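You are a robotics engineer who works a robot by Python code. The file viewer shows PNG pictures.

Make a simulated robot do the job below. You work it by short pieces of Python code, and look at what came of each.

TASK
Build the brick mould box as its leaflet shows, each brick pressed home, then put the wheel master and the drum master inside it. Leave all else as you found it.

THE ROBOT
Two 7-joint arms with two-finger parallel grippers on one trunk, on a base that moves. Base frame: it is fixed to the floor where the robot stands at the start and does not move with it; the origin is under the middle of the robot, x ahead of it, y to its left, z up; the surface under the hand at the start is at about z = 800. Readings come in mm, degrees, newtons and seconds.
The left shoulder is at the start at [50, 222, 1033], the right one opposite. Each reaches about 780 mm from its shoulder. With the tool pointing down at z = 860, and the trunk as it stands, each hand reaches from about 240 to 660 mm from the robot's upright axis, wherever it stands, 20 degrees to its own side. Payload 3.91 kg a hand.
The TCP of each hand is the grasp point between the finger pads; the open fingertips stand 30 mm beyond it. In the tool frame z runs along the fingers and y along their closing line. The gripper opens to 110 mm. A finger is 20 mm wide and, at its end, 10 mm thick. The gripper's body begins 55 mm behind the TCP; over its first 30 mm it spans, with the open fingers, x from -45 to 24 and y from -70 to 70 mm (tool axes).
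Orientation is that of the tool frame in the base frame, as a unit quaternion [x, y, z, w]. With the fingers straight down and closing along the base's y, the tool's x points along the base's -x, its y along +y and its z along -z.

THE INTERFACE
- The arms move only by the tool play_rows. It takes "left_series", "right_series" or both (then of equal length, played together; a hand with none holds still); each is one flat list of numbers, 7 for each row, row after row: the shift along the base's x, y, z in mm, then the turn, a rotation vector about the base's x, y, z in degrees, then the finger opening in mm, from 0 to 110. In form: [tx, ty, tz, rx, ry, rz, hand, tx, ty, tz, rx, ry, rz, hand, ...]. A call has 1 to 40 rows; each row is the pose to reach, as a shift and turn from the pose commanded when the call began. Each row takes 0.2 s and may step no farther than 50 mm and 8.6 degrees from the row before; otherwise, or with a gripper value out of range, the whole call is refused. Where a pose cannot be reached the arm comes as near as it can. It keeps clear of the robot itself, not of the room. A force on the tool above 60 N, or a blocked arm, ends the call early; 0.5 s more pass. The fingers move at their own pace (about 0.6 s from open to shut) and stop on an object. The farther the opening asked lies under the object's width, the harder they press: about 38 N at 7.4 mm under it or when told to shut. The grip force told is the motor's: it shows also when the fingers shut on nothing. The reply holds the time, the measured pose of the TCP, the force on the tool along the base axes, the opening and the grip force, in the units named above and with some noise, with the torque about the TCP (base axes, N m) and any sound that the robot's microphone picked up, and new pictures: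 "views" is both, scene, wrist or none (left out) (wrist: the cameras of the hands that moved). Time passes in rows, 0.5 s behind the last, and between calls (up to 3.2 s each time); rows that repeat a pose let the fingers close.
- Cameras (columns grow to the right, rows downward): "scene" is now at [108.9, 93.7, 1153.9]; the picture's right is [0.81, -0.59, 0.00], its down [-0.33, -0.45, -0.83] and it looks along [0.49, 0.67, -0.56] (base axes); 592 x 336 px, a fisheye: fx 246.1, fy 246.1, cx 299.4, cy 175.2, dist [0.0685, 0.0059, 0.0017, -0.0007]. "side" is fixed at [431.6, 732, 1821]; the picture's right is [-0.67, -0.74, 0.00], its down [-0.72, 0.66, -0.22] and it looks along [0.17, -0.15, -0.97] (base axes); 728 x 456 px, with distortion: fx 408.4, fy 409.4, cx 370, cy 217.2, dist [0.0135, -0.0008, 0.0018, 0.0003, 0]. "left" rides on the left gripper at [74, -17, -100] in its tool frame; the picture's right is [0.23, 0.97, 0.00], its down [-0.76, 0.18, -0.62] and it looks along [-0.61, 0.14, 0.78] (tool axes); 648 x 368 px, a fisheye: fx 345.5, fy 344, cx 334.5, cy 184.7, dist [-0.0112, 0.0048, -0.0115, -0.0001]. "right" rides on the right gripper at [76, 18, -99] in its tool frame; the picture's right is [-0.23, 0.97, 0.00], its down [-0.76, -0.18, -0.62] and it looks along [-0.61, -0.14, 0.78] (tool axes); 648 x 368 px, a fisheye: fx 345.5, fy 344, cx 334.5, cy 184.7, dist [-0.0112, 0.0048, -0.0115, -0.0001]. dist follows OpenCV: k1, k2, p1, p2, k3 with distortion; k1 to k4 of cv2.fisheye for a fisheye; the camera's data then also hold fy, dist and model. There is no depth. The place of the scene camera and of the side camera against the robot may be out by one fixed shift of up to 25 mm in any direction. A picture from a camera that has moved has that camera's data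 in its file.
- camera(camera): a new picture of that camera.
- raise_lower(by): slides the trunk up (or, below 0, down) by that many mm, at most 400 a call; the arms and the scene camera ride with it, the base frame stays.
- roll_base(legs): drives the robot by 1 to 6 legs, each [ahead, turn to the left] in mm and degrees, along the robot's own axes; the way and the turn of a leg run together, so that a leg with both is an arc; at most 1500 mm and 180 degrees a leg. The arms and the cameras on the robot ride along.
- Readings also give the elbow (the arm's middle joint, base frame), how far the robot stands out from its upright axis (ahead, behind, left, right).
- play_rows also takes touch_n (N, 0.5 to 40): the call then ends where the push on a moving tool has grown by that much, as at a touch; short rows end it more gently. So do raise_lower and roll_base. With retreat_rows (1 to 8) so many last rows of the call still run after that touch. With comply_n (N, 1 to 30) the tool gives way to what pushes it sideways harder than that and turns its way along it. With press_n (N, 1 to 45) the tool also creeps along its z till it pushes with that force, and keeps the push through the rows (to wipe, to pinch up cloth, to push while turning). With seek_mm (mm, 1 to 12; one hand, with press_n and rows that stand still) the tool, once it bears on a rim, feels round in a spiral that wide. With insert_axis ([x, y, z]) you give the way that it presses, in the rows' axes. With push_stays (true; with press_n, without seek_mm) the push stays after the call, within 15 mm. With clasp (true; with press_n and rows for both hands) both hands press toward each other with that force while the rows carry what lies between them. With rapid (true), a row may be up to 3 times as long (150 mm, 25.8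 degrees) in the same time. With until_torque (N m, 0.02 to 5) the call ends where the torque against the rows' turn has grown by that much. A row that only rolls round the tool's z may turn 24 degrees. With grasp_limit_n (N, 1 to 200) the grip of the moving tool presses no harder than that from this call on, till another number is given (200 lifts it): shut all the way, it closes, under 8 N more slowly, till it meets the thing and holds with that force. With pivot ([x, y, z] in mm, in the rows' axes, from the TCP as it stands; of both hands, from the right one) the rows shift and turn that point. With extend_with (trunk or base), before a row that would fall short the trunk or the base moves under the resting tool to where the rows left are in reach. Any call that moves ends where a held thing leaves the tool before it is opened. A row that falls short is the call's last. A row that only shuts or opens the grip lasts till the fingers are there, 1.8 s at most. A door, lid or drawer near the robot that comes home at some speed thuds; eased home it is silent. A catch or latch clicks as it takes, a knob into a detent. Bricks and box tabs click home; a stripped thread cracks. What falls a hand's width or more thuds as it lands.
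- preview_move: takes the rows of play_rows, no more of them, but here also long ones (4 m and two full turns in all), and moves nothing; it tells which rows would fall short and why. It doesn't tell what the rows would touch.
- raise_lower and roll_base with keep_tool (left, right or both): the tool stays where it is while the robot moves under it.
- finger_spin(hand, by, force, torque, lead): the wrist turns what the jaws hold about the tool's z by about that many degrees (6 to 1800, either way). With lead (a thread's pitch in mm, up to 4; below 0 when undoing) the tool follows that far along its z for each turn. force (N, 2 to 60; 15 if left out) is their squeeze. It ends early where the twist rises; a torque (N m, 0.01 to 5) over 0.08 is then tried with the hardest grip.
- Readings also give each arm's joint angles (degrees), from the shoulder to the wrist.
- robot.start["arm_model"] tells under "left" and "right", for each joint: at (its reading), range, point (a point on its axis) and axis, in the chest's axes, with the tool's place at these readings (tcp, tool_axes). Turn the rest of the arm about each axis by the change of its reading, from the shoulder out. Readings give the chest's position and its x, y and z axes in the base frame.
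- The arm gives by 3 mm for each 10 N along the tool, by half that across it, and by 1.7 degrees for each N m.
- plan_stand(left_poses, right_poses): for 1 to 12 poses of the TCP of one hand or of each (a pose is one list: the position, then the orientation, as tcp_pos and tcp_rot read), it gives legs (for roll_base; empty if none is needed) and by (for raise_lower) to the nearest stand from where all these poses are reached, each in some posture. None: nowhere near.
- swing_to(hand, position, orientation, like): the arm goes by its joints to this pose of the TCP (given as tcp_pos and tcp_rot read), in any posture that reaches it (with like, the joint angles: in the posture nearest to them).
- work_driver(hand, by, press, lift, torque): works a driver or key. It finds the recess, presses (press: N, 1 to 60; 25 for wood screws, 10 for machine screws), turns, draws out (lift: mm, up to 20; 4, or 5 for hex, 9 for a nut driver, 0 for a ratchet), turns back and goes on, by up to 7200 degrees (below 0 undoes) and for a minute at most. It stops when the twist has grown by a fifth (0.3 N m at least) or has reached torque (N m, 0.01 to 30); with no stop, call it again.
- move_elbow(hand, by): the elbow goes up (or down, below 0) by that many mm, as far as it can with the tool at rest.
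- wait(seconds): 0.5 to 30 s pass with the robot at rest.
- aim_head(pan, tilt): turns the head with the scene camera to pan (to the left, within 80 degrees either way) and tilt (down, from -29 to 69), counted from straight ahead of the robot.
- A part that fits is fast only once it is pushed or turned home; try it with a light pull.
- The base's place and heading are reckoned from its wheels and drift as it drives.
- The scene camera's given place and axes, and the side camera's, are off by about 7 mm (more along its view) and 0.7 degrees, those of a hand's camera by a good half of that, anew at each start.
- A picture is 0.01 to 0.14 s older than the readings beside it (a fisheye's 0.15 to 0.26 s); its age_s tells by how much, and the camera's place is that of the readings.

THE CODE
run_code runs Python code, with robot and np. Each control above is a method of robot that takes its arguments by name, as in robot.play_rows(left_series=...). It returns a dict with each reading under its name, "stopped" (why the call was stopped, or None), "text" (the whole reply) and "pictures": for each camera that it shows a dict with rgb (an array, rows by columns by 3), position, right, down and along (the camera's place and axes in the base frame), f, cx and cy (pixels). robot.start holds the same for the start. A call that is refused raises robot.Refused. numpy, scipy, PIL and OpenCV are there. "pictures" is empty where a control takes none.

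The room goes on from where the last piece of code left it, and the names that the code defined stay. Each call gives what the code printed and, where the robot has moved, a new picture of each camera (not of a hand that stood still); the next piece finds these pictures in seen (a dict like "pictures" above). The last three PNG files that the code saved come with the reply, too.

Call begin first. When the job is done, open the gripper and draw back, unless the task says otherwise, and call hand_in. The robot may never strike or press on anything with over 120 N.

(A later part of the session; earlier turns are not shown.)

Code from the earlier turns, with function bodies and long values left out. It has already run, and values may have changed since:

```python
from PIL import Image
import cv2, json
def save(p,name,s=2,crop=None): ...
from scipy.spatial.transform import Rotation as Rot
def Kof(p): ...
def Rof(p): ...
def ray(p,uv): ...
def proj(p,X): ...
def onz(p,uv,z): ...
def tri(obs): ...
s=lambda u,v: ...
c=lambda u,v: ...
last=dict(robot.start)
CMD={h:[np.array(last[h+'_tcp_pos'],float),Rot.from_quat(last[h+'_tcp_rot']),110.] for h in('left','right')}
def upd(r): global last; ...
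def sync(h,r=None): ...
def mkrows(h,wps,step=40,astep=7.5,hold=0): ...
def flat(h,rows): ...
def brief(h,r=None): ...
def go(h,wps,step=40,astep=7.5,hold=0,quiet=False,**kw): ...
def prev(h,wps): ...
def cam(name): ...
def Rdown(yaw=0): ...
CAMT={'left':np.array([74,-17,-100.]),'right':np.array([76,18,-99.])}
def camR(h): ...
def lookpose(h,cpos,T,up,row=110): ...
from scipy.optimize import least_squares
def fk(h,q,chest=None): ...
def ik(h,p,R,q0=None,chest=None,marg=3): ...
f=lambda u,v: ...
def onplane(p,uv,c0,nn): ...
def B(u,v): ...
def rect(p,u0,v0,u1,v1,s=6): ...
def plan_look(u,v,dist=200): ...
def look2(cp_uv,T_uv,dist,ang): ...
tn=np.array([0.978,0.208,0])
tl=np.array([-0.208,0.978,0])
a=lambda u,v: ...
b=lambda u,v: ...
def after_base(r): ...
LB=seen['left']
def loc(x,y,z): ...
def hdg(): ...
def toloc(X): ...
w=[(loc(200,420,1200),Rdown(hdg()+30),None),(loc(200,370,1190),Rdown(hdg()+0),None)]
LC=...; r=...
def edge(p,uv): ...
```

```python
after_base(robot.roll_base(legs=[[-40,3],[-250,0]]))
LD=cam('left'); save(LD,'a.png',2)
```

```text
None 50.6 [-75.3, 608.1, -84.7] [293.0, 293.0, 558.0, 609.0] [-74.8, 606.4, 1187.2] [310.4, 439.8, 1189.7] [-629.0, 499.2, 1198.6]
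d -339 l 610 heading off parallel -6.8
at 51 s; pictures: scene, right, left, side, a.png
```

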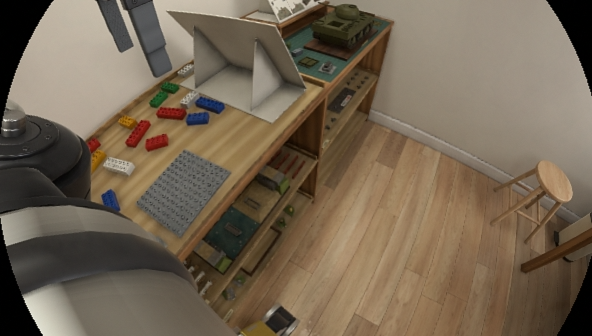

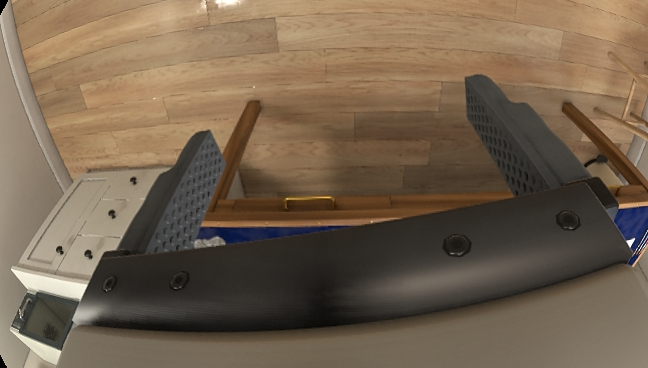

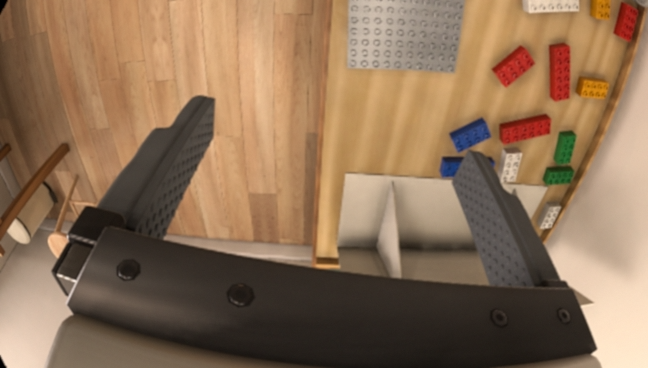

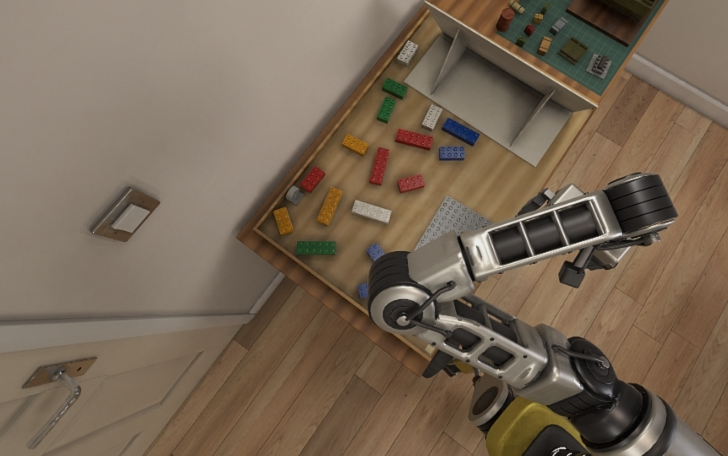

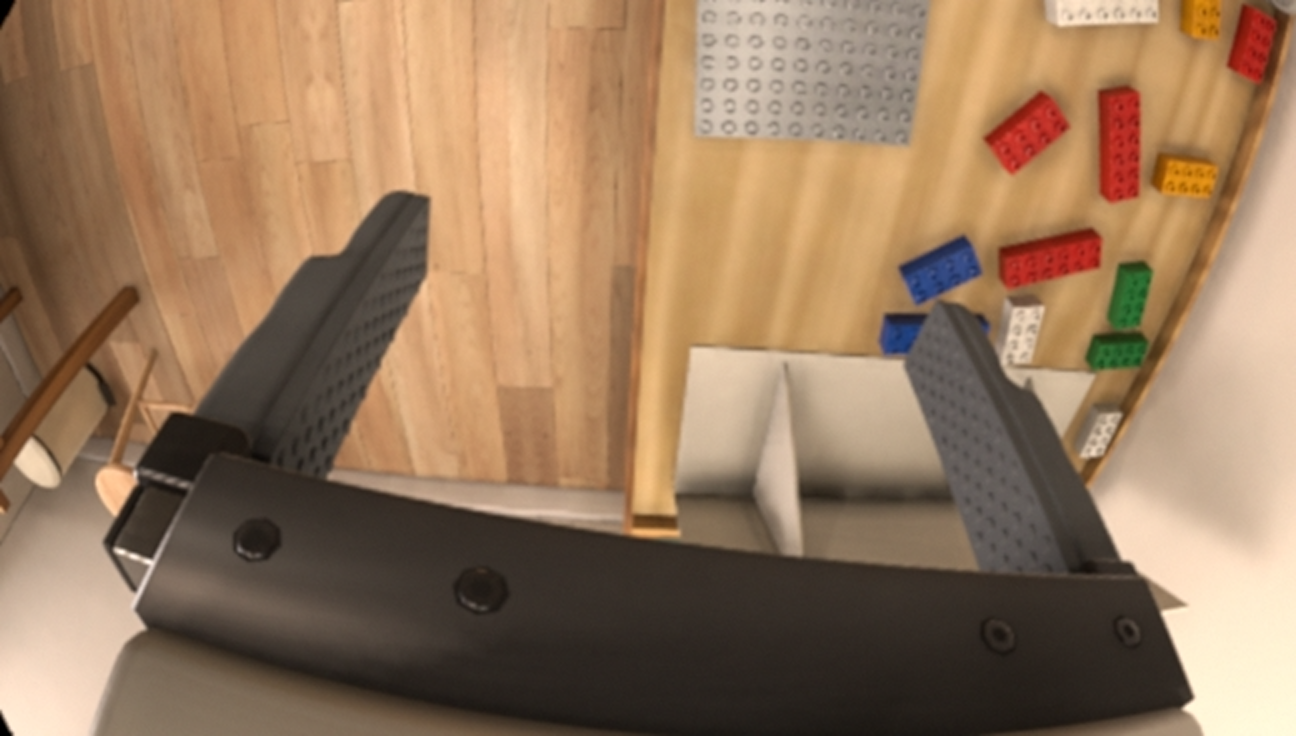

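```python
edge(LD,[(653/2,5/2),(644/2,150/2),(635/2,300/2),(624/2,520/2)])
print(toloc(onz(LD,[(696/2,137/2),(912/2,145/2)],817)))
print(toloc(onz(LD,[(691/2,346/2),(1094/2,372/2),(676/2,494/2)],812)))
```

```text
[[198.2 361.5 800. ]
 [308.  379.6 800. ]
 [441.5 401.  800. ]
 [731.7 447.3 800. ]] edge at local y 325.8 angle 9.12
[387.9 392.8 397.9 409. ]
[[283.4 412.6 817. ]
 [245.1 569.5 817. ]]
[[469.3 456.5 812. ]
 [403.1 872.1 812. ]
 [661.  490.  812. ]]
at 51 s; pictures: none, as the robot has not moved
```

```python
after_base(robot.roll_base(legs=[[-55,0]]))
after_base(robot.roll_base(legs=[[0,9]]))
LD=cam('left'); save(LD,'a.png',2)
```

```text
None 51.8 [-78.4, 660.2, -84.9] [293.0, 293.0, 558.0, 609.0] [-78.6, 661.4, 1187.1] [306.2, 494.2, 1189.8] [-633.1, 554.3, 1198.8]
d -331 l 662 heading off parallel -7.0
None 53.0 [-77.1, 659.8, -76.4] [293.0, 293.0, 558.0, 609.0] [-79.3, 659.9, 1187.3] [326.1, 555.2, 1189.9] [-609.5, 469.1, 1198.7]
d -330 l 661 heading off parallel 1.5
at 53 s; pictures: scene, right, left, side, a.png
```

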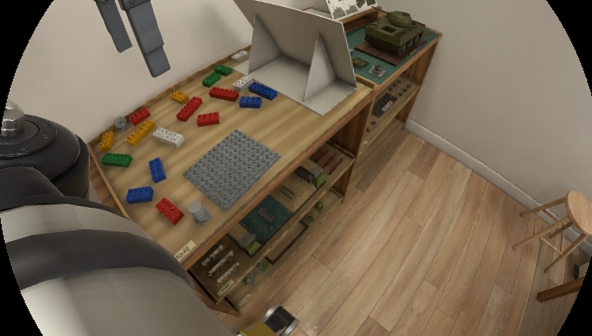

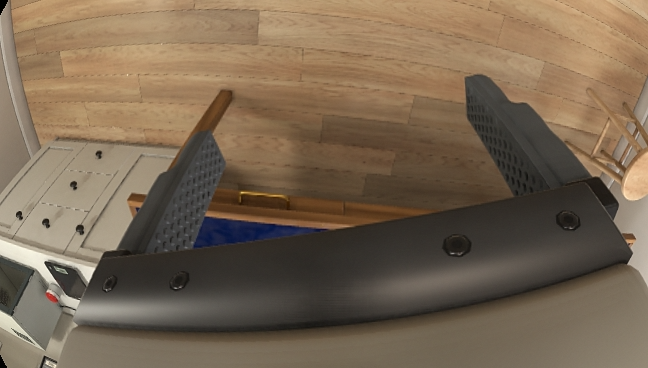

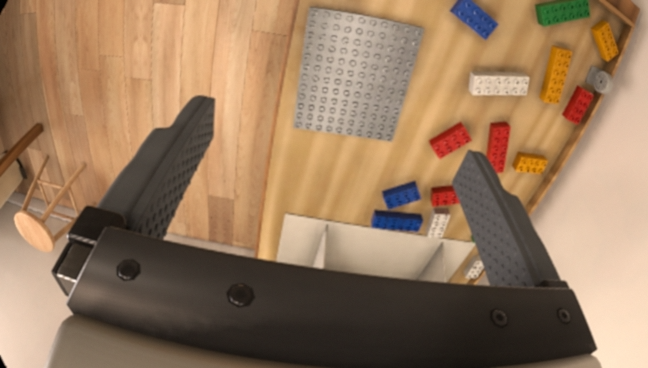

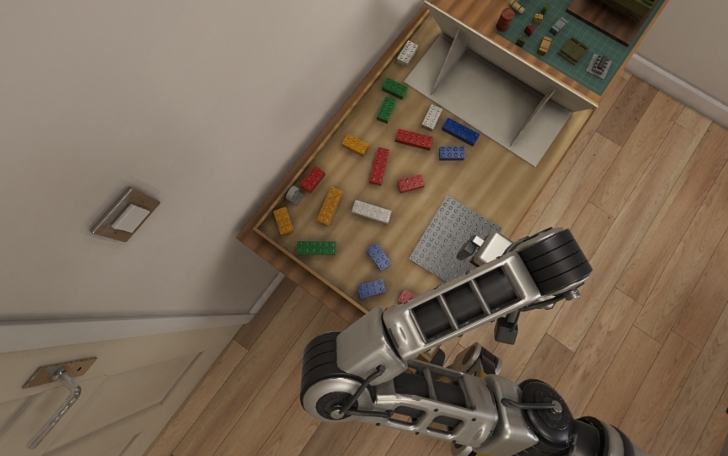

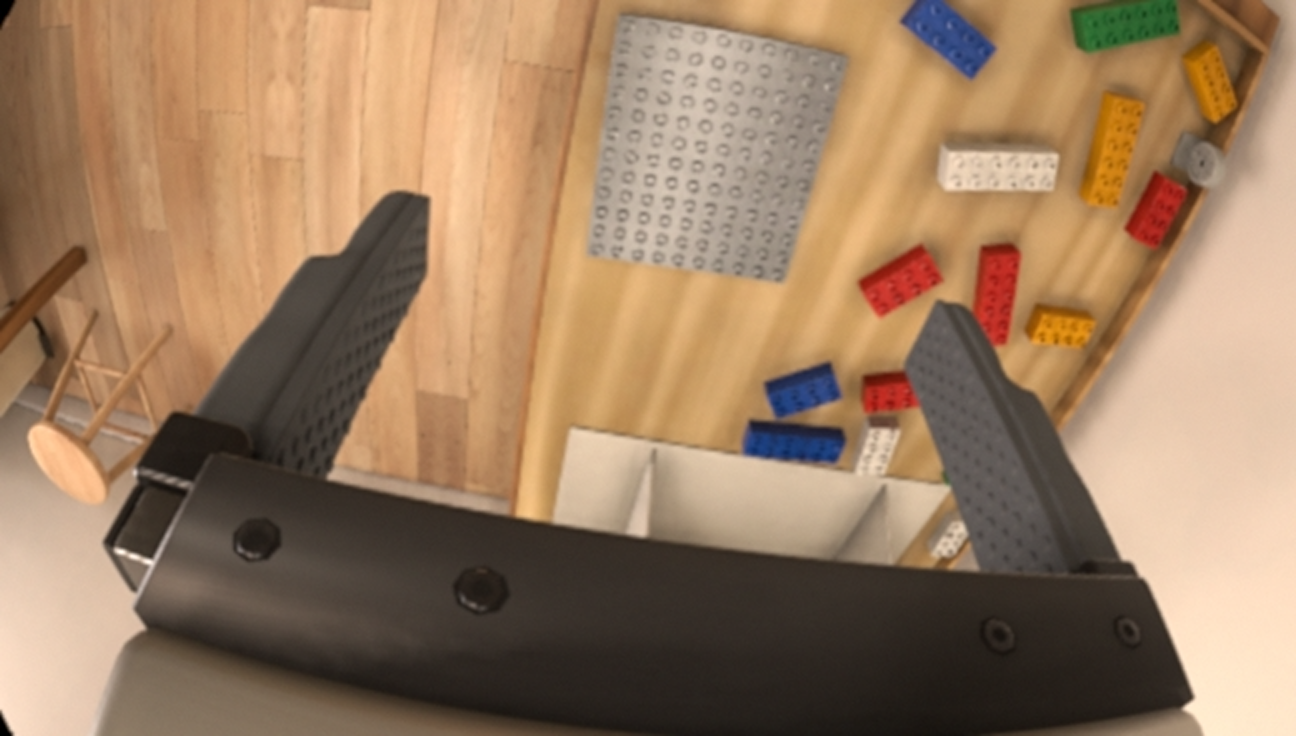

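```python
edge(LD,[(594/2,5/2),(566/2,150/2),(539/2,300/2),(510/2,510/2)])
PC=onz(LD,[(620/2,15/2),(848/2,57/2),(785/2,282/2),(587/2,255/2)],817); print(PC,toloc(PC))
pc=PC.mean(0)
print(last['left_joint angles'])
for z in (860,950):
  for yaw in (-90,-45,0,45,90,135,180):
    q,e=ik('left',np.array([pc[0],pc[1],z]),Rdown(hdg()+yaw)); print(z,yaw,q,round(e,1))
```

```text
[[206.  318.8 800. ]
 [319.5 319.3 800. ]
 [458.7 317.6 800. ]
 [747.  314.9 800. ]] edge at local y 321.1 angle -0.46
[385.3 389.7 392.7 399.9]
[[299.  540.9 817. ]
 [449.6 589.7 817. ]
 [508.4 409.5 817. ]
 [356.8 359.5 817. ]] [[206.7 338.4 817. ]
 [195.7 496.3 817. ]
 [384.8 509.9 817. ]
 [396.7 350.7 817. ]]
[51.9, 118.9, -15.7, 130.0, -50.0, 106.1, -151.1]
860 -90 [  89.4   66.7 -144.   129.3 -148.4   61.9 -169. ] 166.9
860 -45 [ 106.5   81.4 -144.   122.8 -118.7   61.3 -169. ] 70.6
860 0 [  19.4   92.6  -49.7  115.5 -101.7   61.7 -153.1] 0.0
860 45 [  19.7   92.6  -50.   115.5 -101.7   61.7 -108.1] 0.0
860 90 [  20.    92.6  -50.3  115.5 -101.7   61.7  -63.1] 0.0
860 135 [  20.3   92.6  -50.6  115.5 -101.7   61.8  -18.1] 0.0
860 180 [  20.6   92.6  -50.9  115.5 -101.7   61.8   26.9] 0.0
950 -90 [ 110.6   60.5 -144.   141.  -123.7   75.9 -169. ] 191.9
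950 -45 [ -27.6  144.   -27.9  131.4  -99.1   13.6 -169. ] 56.1
950 0 [  28.6  101.8  -45.6  121.4  -89.5   70.6 -155.9] 0.0
950 45 [  28.6  101.8  -45.5  121.4  -89.5   70.6 -110.9] 0.0
950 90 [ 28.5 101.9 -45.5 121.4 -89.5  70.6 -65.9] 0.0
950 135 [ 28.4 101.9 -45.4 121.4 -89.4  70.6 -20.9] 0.0
950 180 [ 28.3 101.9 -45.4 121.4 -89.4  70.5  24.1] 0.0
at 53 s; pictures: none, as the robot has not moved
```

```python
def shot(h='left',n=1):
    ims=[];ps=[];qs=[]
    for i in range(n):
        r=robot.camera(camera=h); p=dict(r['pictures'][h]); ims.append(p['rgb'].astype(np.float32))
        if h+'_tcp_pos' in r: ps.append(r[h+'_tcp_pos']); qs.append(r[h+'_tcp_rot'])
    p['rgb']=np.clip(np.mean(ims,0)+.5,0,255).astype(np.uint8)
    Rc=Rof(p); U,_,Vt=np.linalg.svd(Rc); Rc=U@Vt
    p['Rt']=Rot.from_matrix(Rc@camR(h).T); p['pt']=p['position']-p['Rt'].apply(CAMT[h])
    p['r']={k:v for k,v in r.items() if k!='pictures'}
    return p
def fwd(yaw): a=np.radians(yaw); return np.array([np.cos(a),np.sin(a),0])
CAL=[]
H=hdg()
r=go('left',[(np.array([pc[0],pc[1],1050]),Rdown(H+10),None)])
for yaw,z,back,tilt in [(10,960,60,0),(50,910,20,0),(90,960,60,0),(90,900,0,0),(135,920,30,0),(180,960,60,0),(180,905,-10,0),(120,940,10,15)]:
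    R=Rdown(H+yaw)*Rot.from_euler('y',tilt,degrees=True)
    p=np.array([pc[0],pc[1],z])-fwd(H+yaw)*back
    q,e=ik('left',p,R); 
    if e>1: print('skip',yaw,z); continue
    r=go('left',[(p,R,None)],hold=3,step=30)
    CAL.append(shot(n=2))
print(CAL[-1]['r'].keys(),CAL[-1]['pt'],CAL[-1]['position'],CAL[-1]['right'].tolist())
save(np.vstack([np.hstack([c['rgb'] for c in CAL[i:i+2]]) for i in range(0,len(CAL)-1,2)]),'a.png',1)
```

```text
left t 54.6 pos [403.3, 474.5, 1050.0] rot err [-0.1  0.1 -0. ] F [-0.2, 0.1, 0.1] T [0.06, -0.04, 0.02] open 110.1 0.0 stop None
left t 56.1 pos [381.1, 530.2, 960.4] rot err [-0. -0. -0.] F [0.6, 0.3, 0.6] T [0.03, -0.01, 0.0] open 110.1 0.0 stop None
left t 58.0 pos [384.2, 484.3, 909.1] rot err [ 0.1 -0.1  0.2] F [-1.2, 1.3, 1.0] T [-0.03, -0.03, 0.0] open 110.1 0.1 stop None
left t 59.9 pos [346.5, 461.0, 960.0] rot err [-0.1 -0.1  0.2] F [-0.4, 0.2, 0.7] T [-0.02, 0.03, 0.01] open 110.1 0.0 stop None
left t 61.2 pos [403.0, 478.3, 900.7] rot err [-0.1 -0.1  0. ] F [-0.3, 0.2, -0.2] T [-0.02, 0.04, -0.03] open 110.1 0.1 stop None
left t 63.1 pos [388.3, 449.8, 919.8] rot err [ 0.1 -0.1 -0. ] F [0.0, 0.6, 0.1] T [-0.01, -0.01, -0.03] open 110.1 0.0 stop None
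left t 65.2 pos [419.0, 417.9, 960.1] rot err [ 0.1  0.1 -0.3] F [0.0, 0.4, 1.0] T [-0.01, -0.01, -0.01] open 110.1 0.1 stop None
left t 66.5 pos [401.8, 483.9, 906.3] rot err [ 0.1  0.1 -0.3] F [-0.2, -0.8, -0.6] T [0.02, 0.04, 0.0] open 110.1 0.0 stop None
left t 69.0 pos [396.8, 469.3, 939.2] rot err [ 0.  -0.1 -0.2] F [-0.5, 0.5, 0.0] T [-0.01, -0.01, -0.01] open 110.1 0.0 stop None
dict_keys(['stopped', 'text', 'taken']) [397.8 467.7 940.5] [ 376.2  424.3 1056.3] [-0.8328, 0.5511, 0.0533]
at 69 s; pictures: scene, left, side, a.png
```

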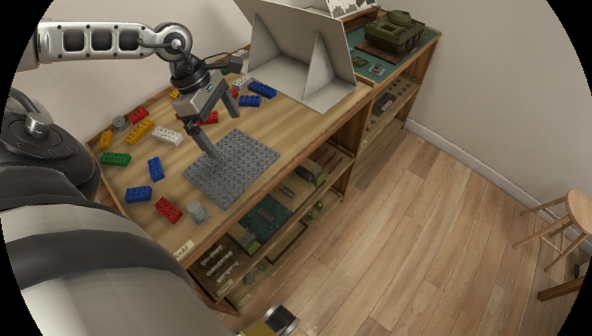

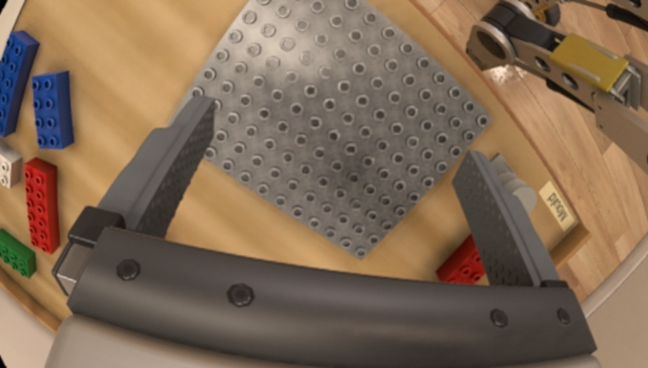

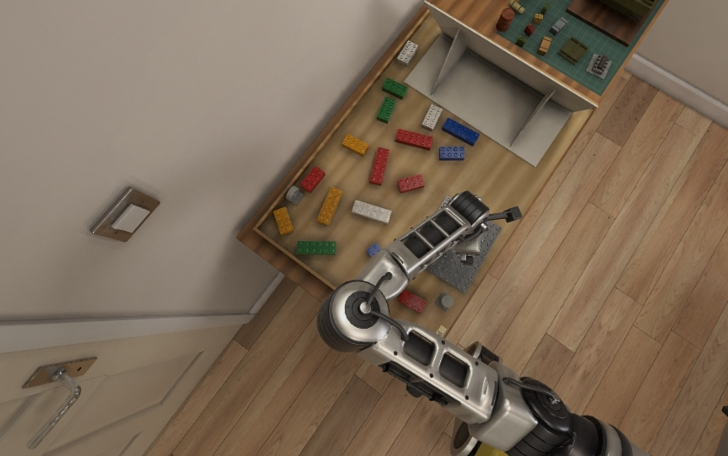

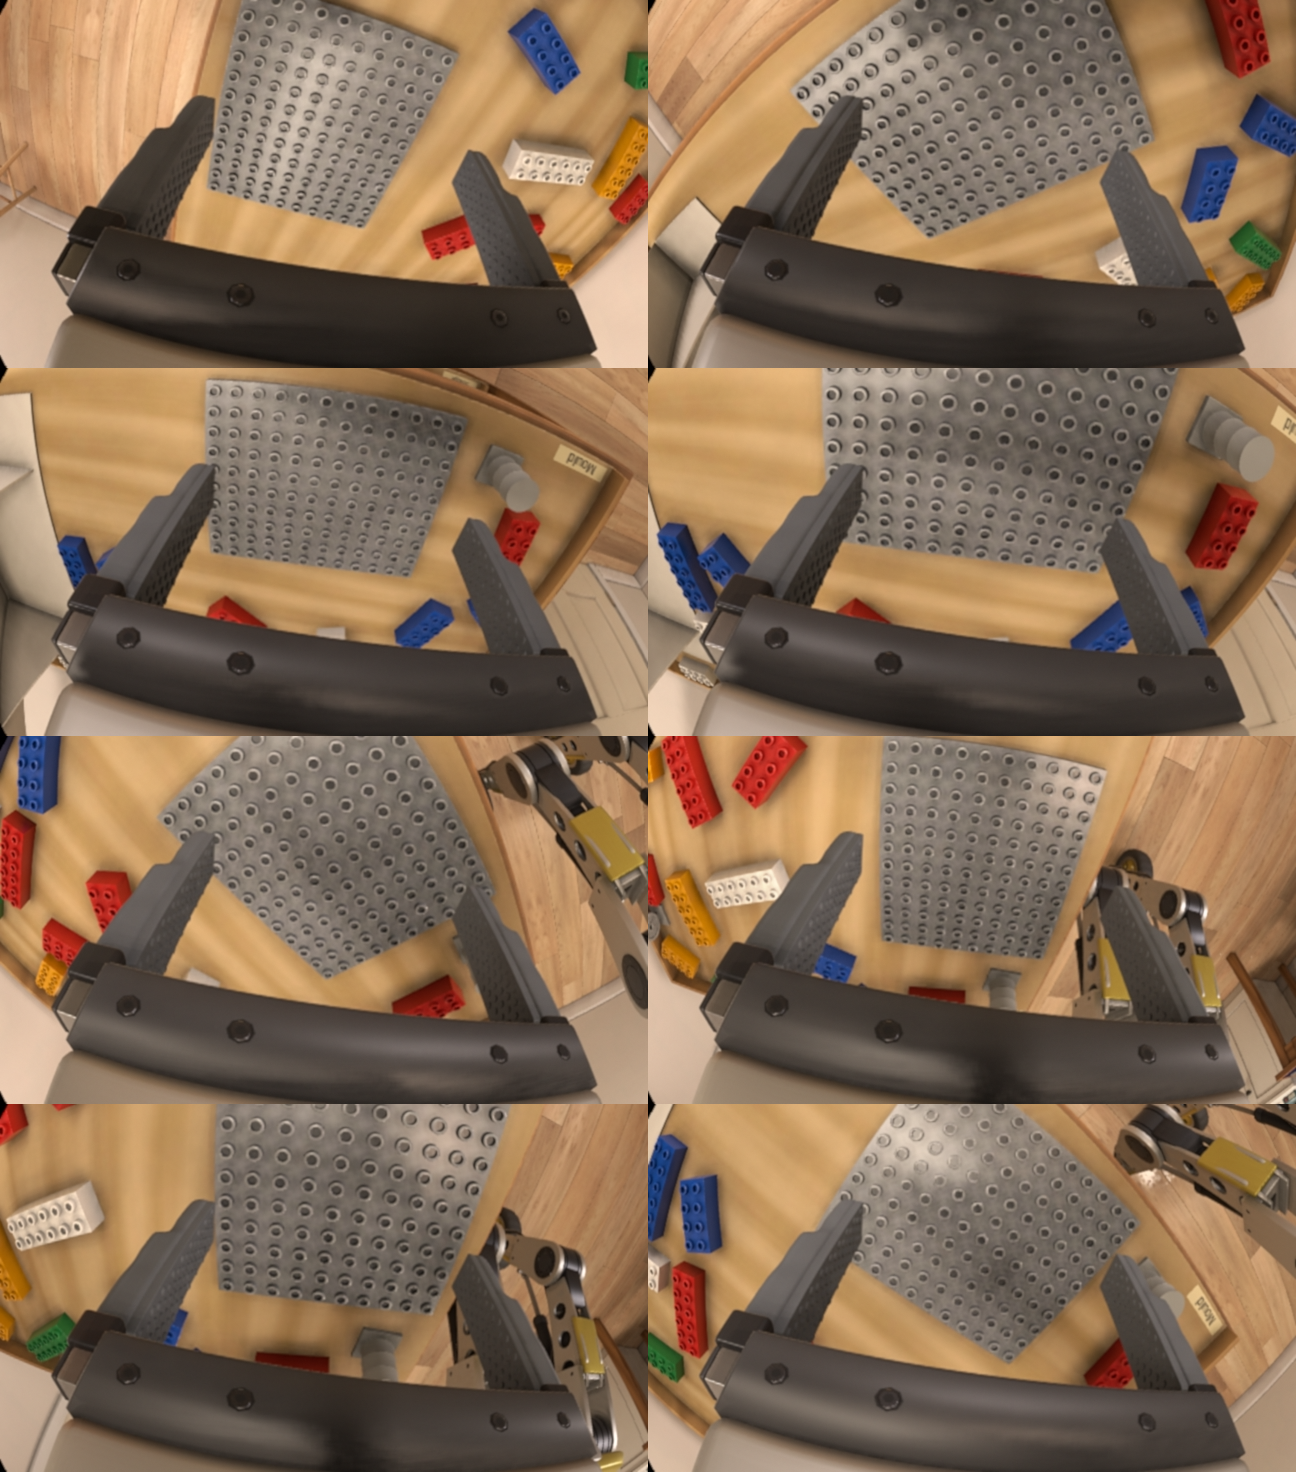

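```python
print(CMD['left'][0])
for i in range(6):
    r=upd(robot.wait(seconds=0.5)); print(r['time'],r['left_tcp_pos'],r['left_tcp_rot'],r['chest position'],r['left_contact_force'],r['robot x, y, heading'])
for i in range(3):
    p=shot(); print(p['pt'],p['position'],p['right'].tolist(),p['r'])
ex=(PC[3]-PC[0]+PC[2]-PC[1]); ex/=np.linalg.norm(ex); pyaw=np.degrees(np.arctan2(ex[1],ex[0])); print(pyaw)
def topview(p,c,yaw,w,h,z,s=4):
    ex=fwd(yaw); ey=fwd(yaw+90)
    U,V=np.meshgrid(np.arange(-w/2,w/2,1/s),np.arange(h/2,-h/2,-1/s))
    X=np.array([c[0],c[1],z])+U.reshape(-1,1)*ex+V.reshape(-1,1)*ey
    uv=proj(p,X).reshape(U.shape+(2,)).astype(np.float32)
    return cv2.remap(p['rgb'],uv[...,0],uv[...,1],cv2.INTER_CUBIC)
ims=[topview(CAL[i],pc,pyaw,220,190,820,3.5) for i in (1,3,4,6)]
Image.fromarray(np.vstack([np.hstack(ims[:2]),np.hstack(ims[2:])])).save('a.png')
```

```text
[396.2 468.  940. ]
69.5 [396.8, 469.4, 939.2] [-0.37, 0.92, -0.049, -0.12] [-79.5, 660.9, 1182.5] [0.0, -0.3, -0.2] [-77.1, 659.8, -76.4]
70.0 [396.8, 469.4, 939.2] [-0.37, 0.92, -0.049, -0.12] [-79.5, 660.9, 1182.5] [0.2, 0.0, 0.6] [-77.1, 659.8, -76.4]
70.5 [396.8, 469.4, 939.2] [-0.37, 0.92, -0.049, -0.12] [-79.5, 660.9, 1182.5] [-0.1, -0.2, 0.4] [-77.1, 659.8, -76.4]
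71.0 [396.8, 469.4, 939.2] [-0.37, 0.92, -0.049, -0.12] [-79.5, 660.9, 1182.5] [-0.5, 1.0, 0.1] [-77.1, 659.8, -76.4]
71.6 [396.8, 469.4, 939.2] [-0.37, 0.92, -0.049, -0.12] [-79.5, 660.9, 1182.5] [0.2, 0.4, 0.3] [-77.1, 659.8, -76.4]
72.1 [396.8, 469.4, 939.2] [-0.37, 0.92, -0.049, -0.12] [-79.5, 660.9, 1182.5] [-0.5, -0.9, 0.3] [-77.1, 659.8, -76.4]
[397.7 467.7 940.5] [ 376.2  424.3 1056.3] [-0.8332, 0.5503, 0.0534] {'stopped': None, 'text': 'taken', 'taken': ''}
[397.7 467.7 940.5] [ 376.2  424.3 1056.3] [-0.8332, 0.5503, 0.0534] {'stopped': None, 'text': 'taken', 'taken': ''}
[397.7 467.7 940.5] [ 376.2  424.3 1056.3] [-0.8332, 0.5503, 0.0534] {'stopped': None, 'text': 'taken', 'taken': ''}
-72.13105064061786
at 72 s; pictures: scene, side, a.png
```

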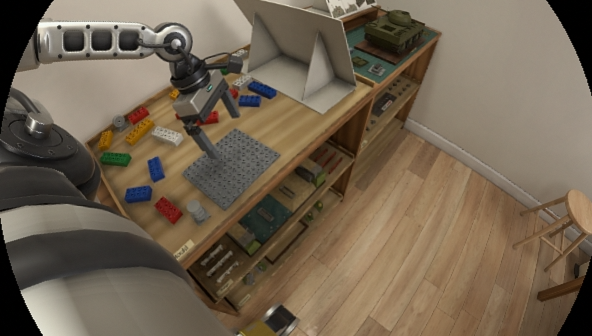

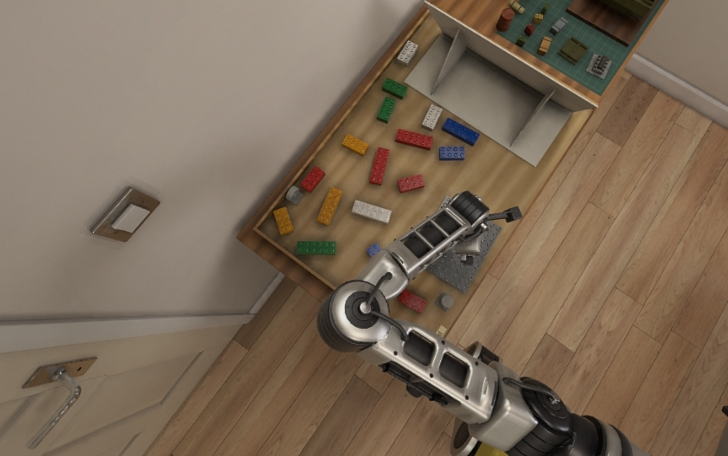

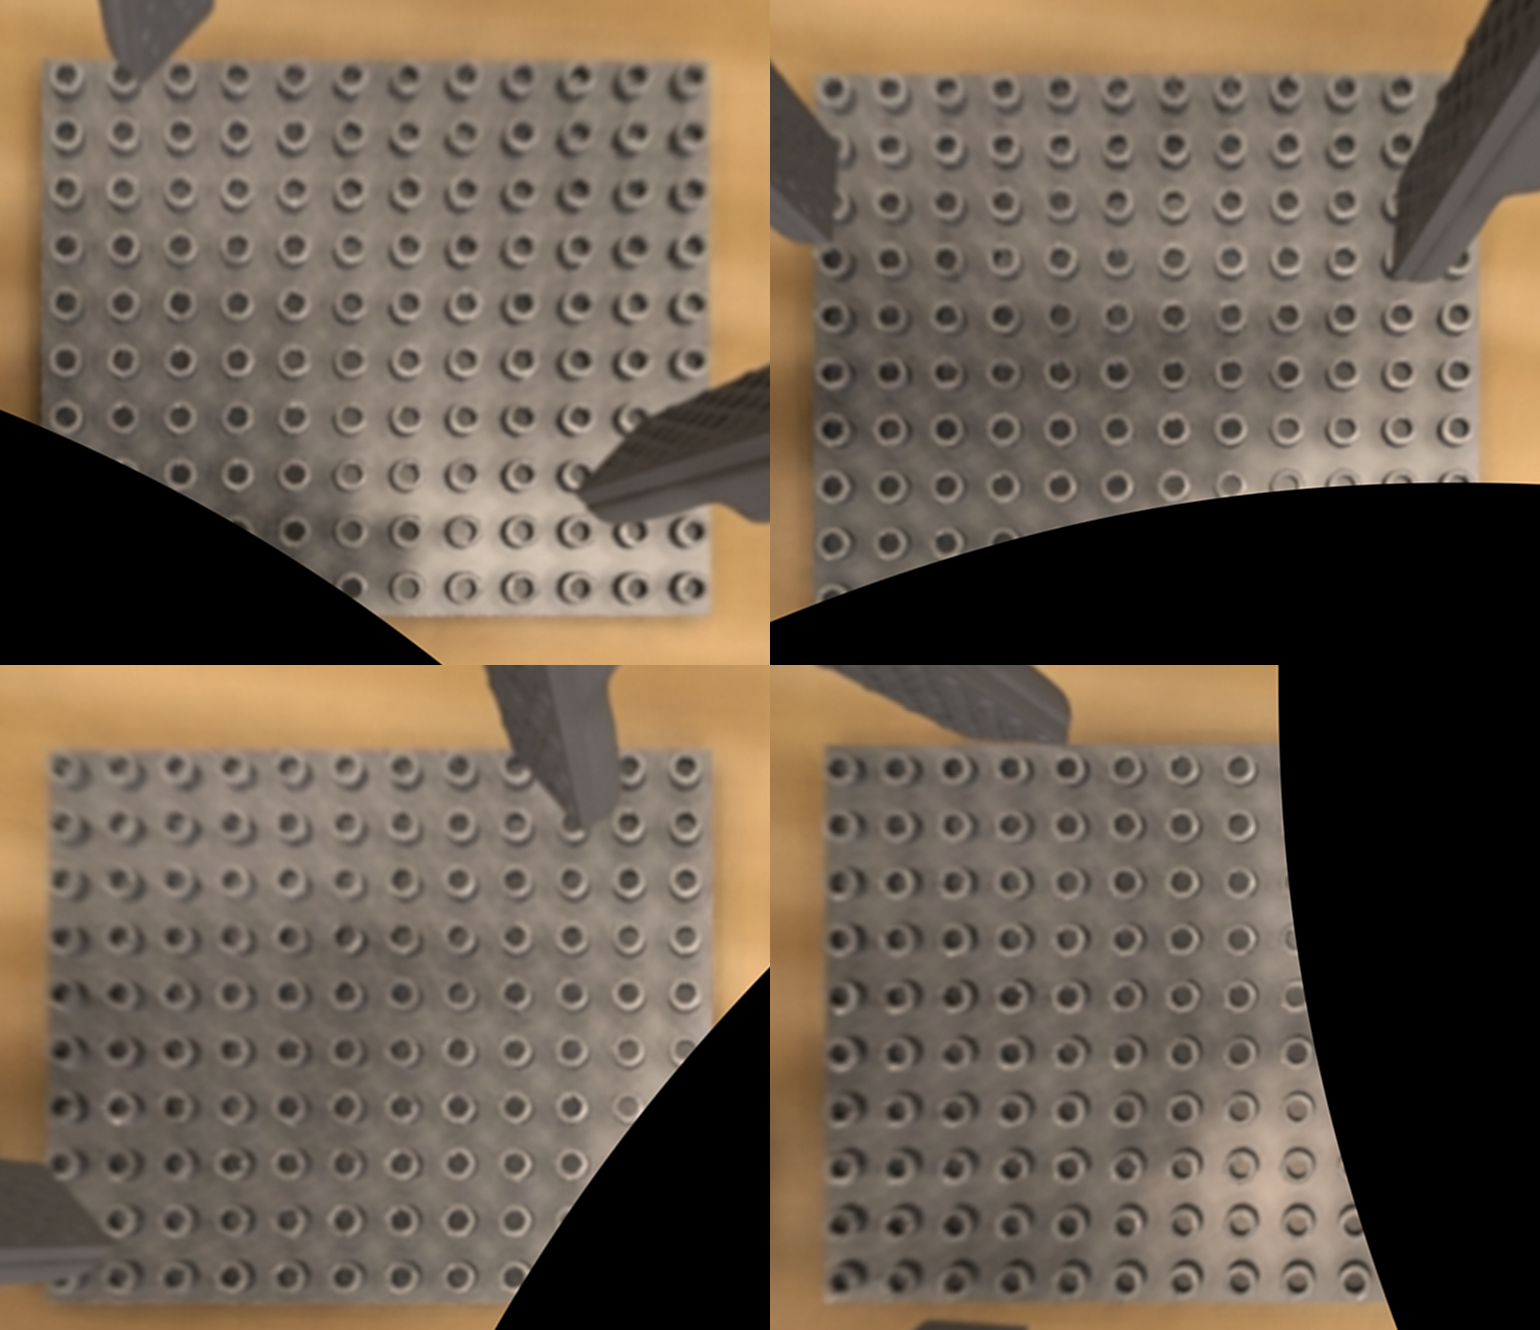

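```python
from scipy import ndimage as ndi
def ringk(s,ri=2.9,ro=4.7):
    n=int(7*s); y,x=np.mgrid[-n:n+1,-n:n+1]/s; r=np.hypot(x,y)
    sg=lambda t:1/(1+np.exp(-t*4))
    ring=sg(r-ri)*sg(ro-r); inn=sg(ri-r)*sg(r-1.2); out=sg(r-ro)*sg(ro+1.4-r)
    return (ring/ring.sum()-0.6*inn/inn.sum()-0.4*out/out.sum()).astype(np.float32)
def handmask(p,opening=110):
    # True where the picture is free of the gripper
    m=np.ones((368,648),np.uint8)
    cv2.fillPoly(m,[np.array([(0,200),(100,215),(330,258),(600,275),(648,275),(648,368),(0,368)])],0)
    q=dict(p); 
    for sg in(-1,1):
        pts=np.array([[x,sg*(opening/2+y),z] for x in(-12,12) for y,z in((-2,32),(12,32),(18,5),(22,-55),(-2,-55))])
        uv=proj(p,p['pt']+p['Rt'].apply(pts))
        cv2.fillConvexPoly(m,cv2.convexHull(uv.astype(np.int32)),0)
    m=cv2.erode(m,np.ones((9,9),np.uint8)); m[:5]=0
    return m
def findstuds(p,pts,mask=None,rad=4,s=5,thr=0.02):
    # pts: predicted stud-top centres (same z); returns observed pixel of each
    pts=np.array(pts); z=pts[0,2]; lo=pts.min(0)-14; hi=pts.max(0)+14
    xs=np.arange(lo[0],hi[0],1/s); ys=np.arange(lo[1],hi[1],1/s); U,V=np.meshgrid(xs,ys)
    uv=proj(p,np.c_[U.ravel(),V.ravel(),np.full(U.size,z)]).reshape(U.shape+(2,)).astype(np.float32)
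    g=np.log(p['rgb'].astype(np.float32).sum(2)+20)
    im=cv2.remap(g,uv[...,0],uv[...,1],cv2.INTER_CUBIC,borderMode=cv2.BORDER_REPLICATE)
    ok=cv2.remap(mask if mask is not None else np.ones(g.shape,np.uint8),uv[...,0],uv[...,1],cv2.INTER_NEAREST)
    ok=cv2.erode(ok,np.ones((8*s,8*s),np.uint8))
    Rr=cv2.filter2D(im,-1,ringk(s)); out=[]
    for k,P in enumerate(pts):
        cx=int(round((P[0]-lo[0])*s)); cy=int(round((P[1]-lo[1])*s)); n=int(rad*s)
        if not ok[cy,cx]: continue
        w=Rr[cy-n:cy+n+1,cx-n:cx+n+1]; iy,ix=np.unravel_index(w.argmax(),w.shape)
        if min(iy,ix)==0 or max(iy,ix)==2*n or w.max()<thr: continue
        dx=(w[iy,ix-1]-w[iy,ix+1])/(2*(w[iy,ix-1]-2*w[iy,ix]+w[iy,ix+1])); dy=(w[iy-1,ix]-w[iy+1,ix])/(2*(w[iy-1,ix]-2*w[iy,ix]+w[iy+1,ix]))
        X=np.array([lo[0]+(cx-n+ix+dx)/s,lo[1]+(cy-n+iy+dy)/s,z])
        out.append((k,proj(p,X)[0],X,w.max()))
    return out
IJ=np.array([(i,j) for i in range(12) for j in range(10)])
def grid(pl,ij=IJ,pitch=16):
    x,y,z,yaw=pl; ij=np.array(ij,float).reshape(-1,2)
    return np.array([x,y,z])+((ij[:,:1]-5.5)*fwd(yaw)+(ij[:,1:]-4.5)*fwd(yaw+90))*pitch
pl0=[pc[0],pc[1],820,pyaw]
OBS=[]
for c in CAL:
    G=grid(pl0); o=findstuds(c,G,handmask(c),rad=7)
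    off=np.median([x[2]-G[x[0]] for x in o],0)
    o=findstuds(c,G+off,handmask(c),rad=4)
    OBS.append(o); print(len(o),off)
def setcam(p,Rc,pos):
    q=dict(p); q['position']=pos; q['right'],q['down'],q['along']=Rc.T; return q
def corr(p,he):
    Rc=p['Rt'].as_matrix()@camR('left')@Rot.from_rotvec(np.radians(he[3:6])).as_matrix()
    return setcam(p,Rc,p['pt']+p['Rt'].apply(CAMT['left']+he[:3]))
def res(x):
    out=[]
    G=grid(x[6:10],pitch=x[10])
    for c,o in zip(CAL,OBS):
        q=corr(c,x[:6]); out.append((proj(q,G[[k[0] for k in o]])-np.array([k[1] for k in o])).ravel())
    return np.concatenate(out)
sol=least_squares(res,np.r_[np.zeros(6),pl0,16],loss='soft_l1',f_scale=0.5)
print(sol.x.round(3).tolist(),np.sqrt(np.mean(sol.fun**2)),np.median(abs(sol.fun)))
i=0
for o in OBS:
    e=sol.fun[i:i+2*len(o)].reshape(-1,2); i+=2*len(o); print(np.median(e,0).round(2).tolist(),e.std(0).round(2).tolist())
```

```text
114 [ 2.  -2.1  0. ]
90 [0.2 1.3 0. ]
115 [-2.1  3.1  0. ]
76 [-3.5  2.   0. ]
94 [-6.7  1.6  0. ]
120 [-6.4 -1.9  0. ]
75 [6.2 2.3 0. ]
96 [-5.3  1.2  0. ]
[-3.413, -2.832, 3.905, 0.039, -0.476, 1.744, 401.103, 473.178, 823.79, -73.9, 15.66] 5.183914469263811 0.40841910500724765
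[0.64, -0.37] [0.53, 0.3]
[0.07, -0.36] [0.28, 0.43]
[-0.34, -0.4] [0.38, 0.27]
[-0.66, 0.19] [0.31, 0.47]
[-2.86, 0.4] [0.34, 0.43]
[0.09, 0.28] [0.34, 0.27]
[22.87, 0.3] [2.41, 0.95]
[0.19, 0.05] [0.92, 0.57]
at 72 s; pictures: none, as the robot has not moved
```

```python
def solve(x0,use):
    def res(x):
        G=grid(x[6:10],pitch=x[10]); out=[]
        for i in use:
            c,o=CAL[i],OBS[i]; q=corr(c,x[:6]); out.append((proj(q,G[[k[0] for k in o]])-np.array([k[1] for k in o])).ravel())
        return np.concatenate(out)
    sol=least_squares(res,x0,loss='soft_l1',f_scale=0.5)
    print(sol.x.round(3).tolist(),np.sqrt(np.mean(sol.fun**2)),np.median(abs(sol.fun)))
    k=0
    for i in use:
        n=2*len(OBS[i]); e=sol.fun[k:k+n].reshape(-1,2); k+=n; print(i,n//2,np.median(e,0).round(2).tolist(),e.std(0).round(2).tolist())
    return sol.x
x=solve(np.r_[np.zeros(6),pl0,16],[0,1,2,3,5,7])
for it in range(2):
    G=grid(x[6:10],pitch=x[10])
    for i,c in enumerate(CAL):
        q=corr(c,x[:6]); OBS[i]=findstuds(q,G,handmask(c),rad=4)
    x=solve(x,range(8))
ims=[topview(corr(CAL[i],x[:6]),x[6:8],x[9],220,190,x[8],2) for i in range(8)]
Image.fromarray(np.vstack([np.hstack(ims[:4]),np.hstack(ims[4:])])).save('a.png')
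```

```text
[-3.471, -3.024, 3.43, 0.166, -0.193, 0.505, 401.069, 472.899, 823.681, -72.613, 15.696] 0.5198147572865971 0.2578323365990869
0 114 [0.35, -0.11] [0.44, 0.24]
1 90 [0.03, -0.07] [0.2, 0.35]
2 115 [-0.6, -0.42] [0.31, 0.19]
3 76 [-0.06, 0.46] [0.27, 0.46]
5 120 [0.1, 0.32] [0.29, 0.26]
7 96 [0.06, 0.04] [0.88, 0.57]
[-0.603, -4.341, -0.467, 0.085, 0.025, 0.251, 400.579, 472.791, 823.139, -72.286, 16.067] 0.8379370755072888 0.4378894498012329
0 113 [-0.04, -0.26] [0.37, 0.58]
1 89 [-0.08, 0.05] [0.3, 0.25]
2 115 [-0.41, -0.74] [0.16, 0.36]
3 75 [0.28, 1.27] [0.16, 0.23]
4 92 [-2.02, 0.49] [0.38, 0.35]
5 119 [0.57, 0.55] [0.21, 0.38]
6 76 [-0.03, -1.17] [0.41, 0.27]
7 95 [0.48, 0.12] [0.85, 0.55]
[-0.602, -4.336, -0.533, 0.093, 0.028, 0.234, 400.573, 472.79, 823.083, -72.268, 16.072] 0.8436382044845857 0.4300778116390802
0 113 [-0.04, -0.27] [0.4, 0.74]
1 89 [-0.09, 0.05] [0.29, 0.24]
2 115 [-0.42, -0.75] [0.16, 0.35]
3 76 [0.3, 1.26] [0.16, 0.22]
4 91 [-2.03, 0.47] [0.38, 0.34]
5 119 [0.56, 0.55] [0.2, 0.37]
6 78 [-0.03, -1.15] [0.4, 0.26]
7 95 [0.49, 0.12] [0.85, 0.55]
at 72 s; pictures: a.png
```

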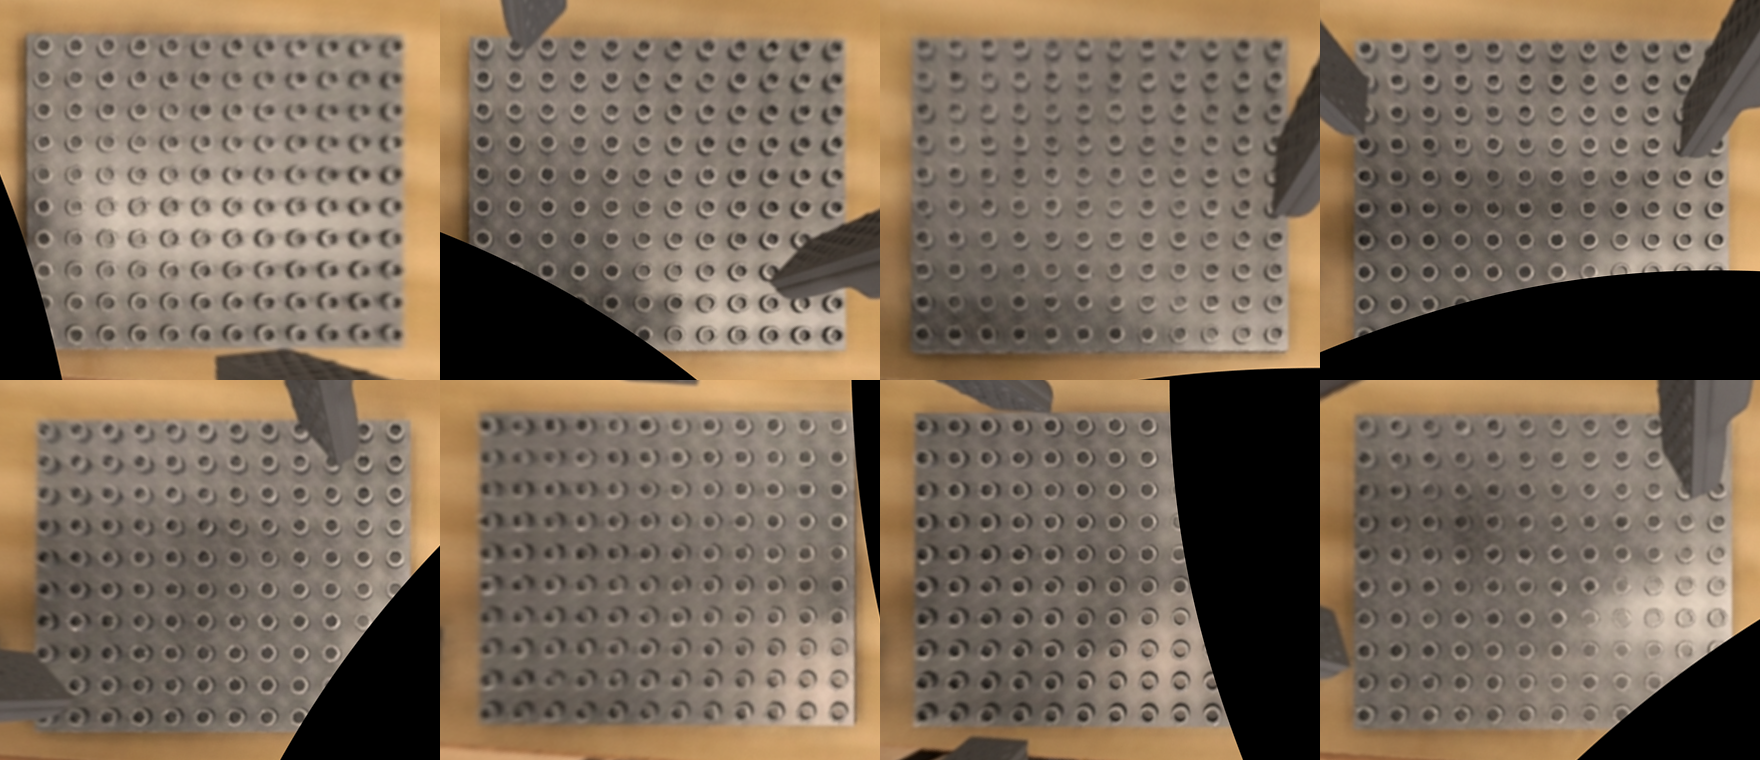

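```python
specs=[(10,960,60,0),(50,910,20,0),(90,960,60,0),(90,900,0,0),(135,920,30,0),(180,960,60,0),(180,905,-10,0),(120,940,10,15)]
cmdP=[(np.array([pc[0],pc[1],z])-fwd(H+yaw)*back,Rdown(H+yaw)*Rot.from_euler('y',tilt,degrees=True)) for yaw,z,back,tilt in specs]
rdP=[[381.1,530.2,960.4],[384.2,484.3,909.1],[346.5,461.0,960.0],[403.0,478.3,900.7],[388.3,449.8,919.8],[419.0,417.9,960.1],[401.8,483.9,906.3],[396.8,469.3,939.2]]
for c,(p,R),rd in zip(CAL,cmdP,rdP):
    print(np.array(rd)-p,c['pt']-p,np.degrees((c['Rt']*R.inv()).as_rotvec()).round(2).tolist())
CAL0=[dict(c) for c in CAL]
for name in('cmd','read','pic'):
    for c,c0_,(p,R),rd in zip(CAL,CAL0,cmdP,rdP):
        c['pt'],c['Rt']={'cmd':(p,R),'read':(np.array(rd),c0_['Rt']),'pic':(c0_['pt'],c0_['Rt'])}[name]
    print(name); x=solve(x,range(8))
```

```text
[2.  0.5 0.4] [ 3.  -0.9  0.3] [-0.01, -0.01, -0.07]
[-1.3  0.6 -0.9] [ 0.9 -0.6 -0.4] [0.03, -0.19, 0.06]
[1.3 0.6 0. ] [ 3.1  1.2 -0.6] [-0.08, -0.16, -0.09]
[-0.4  3.4  0.7] [ 1.9  2.1 -0.7] [-0.09, -0.12, -0.15]
[ 0.3  0.6 -0.2] [ 0.6  0.1 -0.8] [0.09, -0.06, -0.07]
[1.1 1.2 0.1] [ 2.6  0.3 -0.6] [0.08, 0.07, -0.25]
[ 0.8 -0.7  1.3] [ 1.1 -0.5  1.3] [0.02, 0.14, -0.26]
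[ 0.6  1.3 -0.8] [ 1.5 -0.3  0.5] [-0.21, -0.2, -0.2]
cmd
[1.874, -2.504, 4.245, -0.587, -0.726, 1.642, 398.219, 473.049, 819.774, -73.739, 16.085] 0.938392048214565 0.29786766008001564
0 113 [0.18, 0.33] [0.37, 0.79]
1 89 [-2.0, -1.61] [0.44, 0.49]
2 115 [0.21, 0.02] [0.21, 0.35]
3 76 [1.73, 1.85] [0.39, 0.36]
4 91 [-0.29, -0.56] [0.3, 0.34]
5 119 [-0.06, 0.03] [0.2, 0.19]
6 78 [0.01, 0.19] [0.4, 0.33]
7 95 [-0.03, -0.0] [0.72, 0.55]
read
[-3.165, -4.038, 5.096, 0.184, 0.081, 0.365, 399.356, 473.959, 820.677, -72.377, 15.799] 0.6710571917951166 0.34118270200822565
0 113 [-0.84, -0.58] [0.47, 0.73]
1 89 [0.14, 0.95] [0.19, 0.34]
2 115 [0.95, 0.03] [0.46, 0.2]
3 76 [-0.71, 0.18] [0.51, 0.15]
4 91 [-0.41, -0.16] [0.2, 0.34]
5 119 [-0.05, -0.01] [0.34, 0.24]
6 78 [0.44, -0.26] [0.43, 0.24]
7 95 [0.34, 0.2] [0.71, 0.62]
pic
[-0.602, -4.336, -0.533, 0.093, 0.028, 0.234, 400.573, 472.79, 823.083, -72.268, 16.072] 0.8436385376152651 0.4300744646025123
0 113 [-0.04, -0.27] [0.4, 0.74]
1 89 [-0.09, 0.05] [0.29, 0.24]
2 115 [-0.42, -0.75] [0.16, 0.35]
3 76 [0.3, 1.26] [0.16, 0.22]
4 91 [-2.03, 0.47] [0.38, 0.34]
5 119 [0.56, 0.55] [0.2, 0.37]
6 78 [-0.03, -1.15] [0.4, 0.26]
7 95 [0.49, 0.12] [0.85, 0.55]
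at 72 s; pictures: none, as the robot has not moved
```

```python
for c,c0_,(p,R),rd in zip(CAL,CAL0,cmdP,rdP):
    c['pt']=(np.array(rd)+c0_['pt']+p+[1.1,0.6,0])/3; c['Rt']=c0_['Rt']
Rr=Rdown(-72.3+90)
def touch(h,xy,z0,z1,R=None,n=3,op=None):
    go(h,[([xy[0],xy[1],z0],R,op)],hold=1,quiet=True)
    r=go(h,[([xy[0],xy[1],z1],None,None)],step=1.5,touch_n=n,quiet=True)
    print(r['stopped'],r[h+'_tcp_pos'],r[h+'_contact_force'])
    r2=upd(robot.wait(seconds=0.6)); print('  rest',r2[h+'_tcp_pos'],r2[h+'_contact_force'])
    go(h,[([xy[0],xy[1],z0],None,None)],quiet=True)
    return r2[h+'_tcp_pos'][2]
go('left',[([400,473,900],Rr,0)],hold=3)
zs=touch('left',(400,473),864,844)
go('left',[([400,473,880],None,None)],quiet=True)
tp=np.array([400,473,0])+fwd(-72.3)*140
go('left',[([tp[0],tp[1],880],None,None)],quiet=True)
zt=touch('left',tp,855,830)
go('left',[([tp[0],tp[1],900],None,None)])
```

```text
left t 73.7 pos [400.7, 474.1, 900.1] rot err [-0.2 -0.1 -0.1] F [0.2, 0.4, 0.4] T [0.01, -0.01, 0.0] open 0.0 29.3 stop None
stopped in row 13 (left hand): the force on the tool changed by as much as was asked; the commanded pose now lies on the row's line, as far along as the tool got [400.0, 473.4, 848.7] [-0.4, 1.7, 0.5]
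  rest [400.1, 473.3, 848.7] [0.6, 0.8, 0.3]
stopped in row 14 (left hand): the force on the tool changed by as much as was asked; the commanded pose now lies on the row's line, as far along as the tool got [443.1, 340.1, 839.3] [0.1, 0.3, 1.2]
  rest [443.2, 340.0, 839.3] [0.0, -0.5, 0.0]
left t 86.2 pos [441.0, 339.2, 898.8] rot err [-0.1 -0.   0. ] F [0.0, -0.2, -0.4] T [-0.02, 0.0, 0.02] open 0.0 28.9 stop None
at 86 s; pictures: scene, left, side
```

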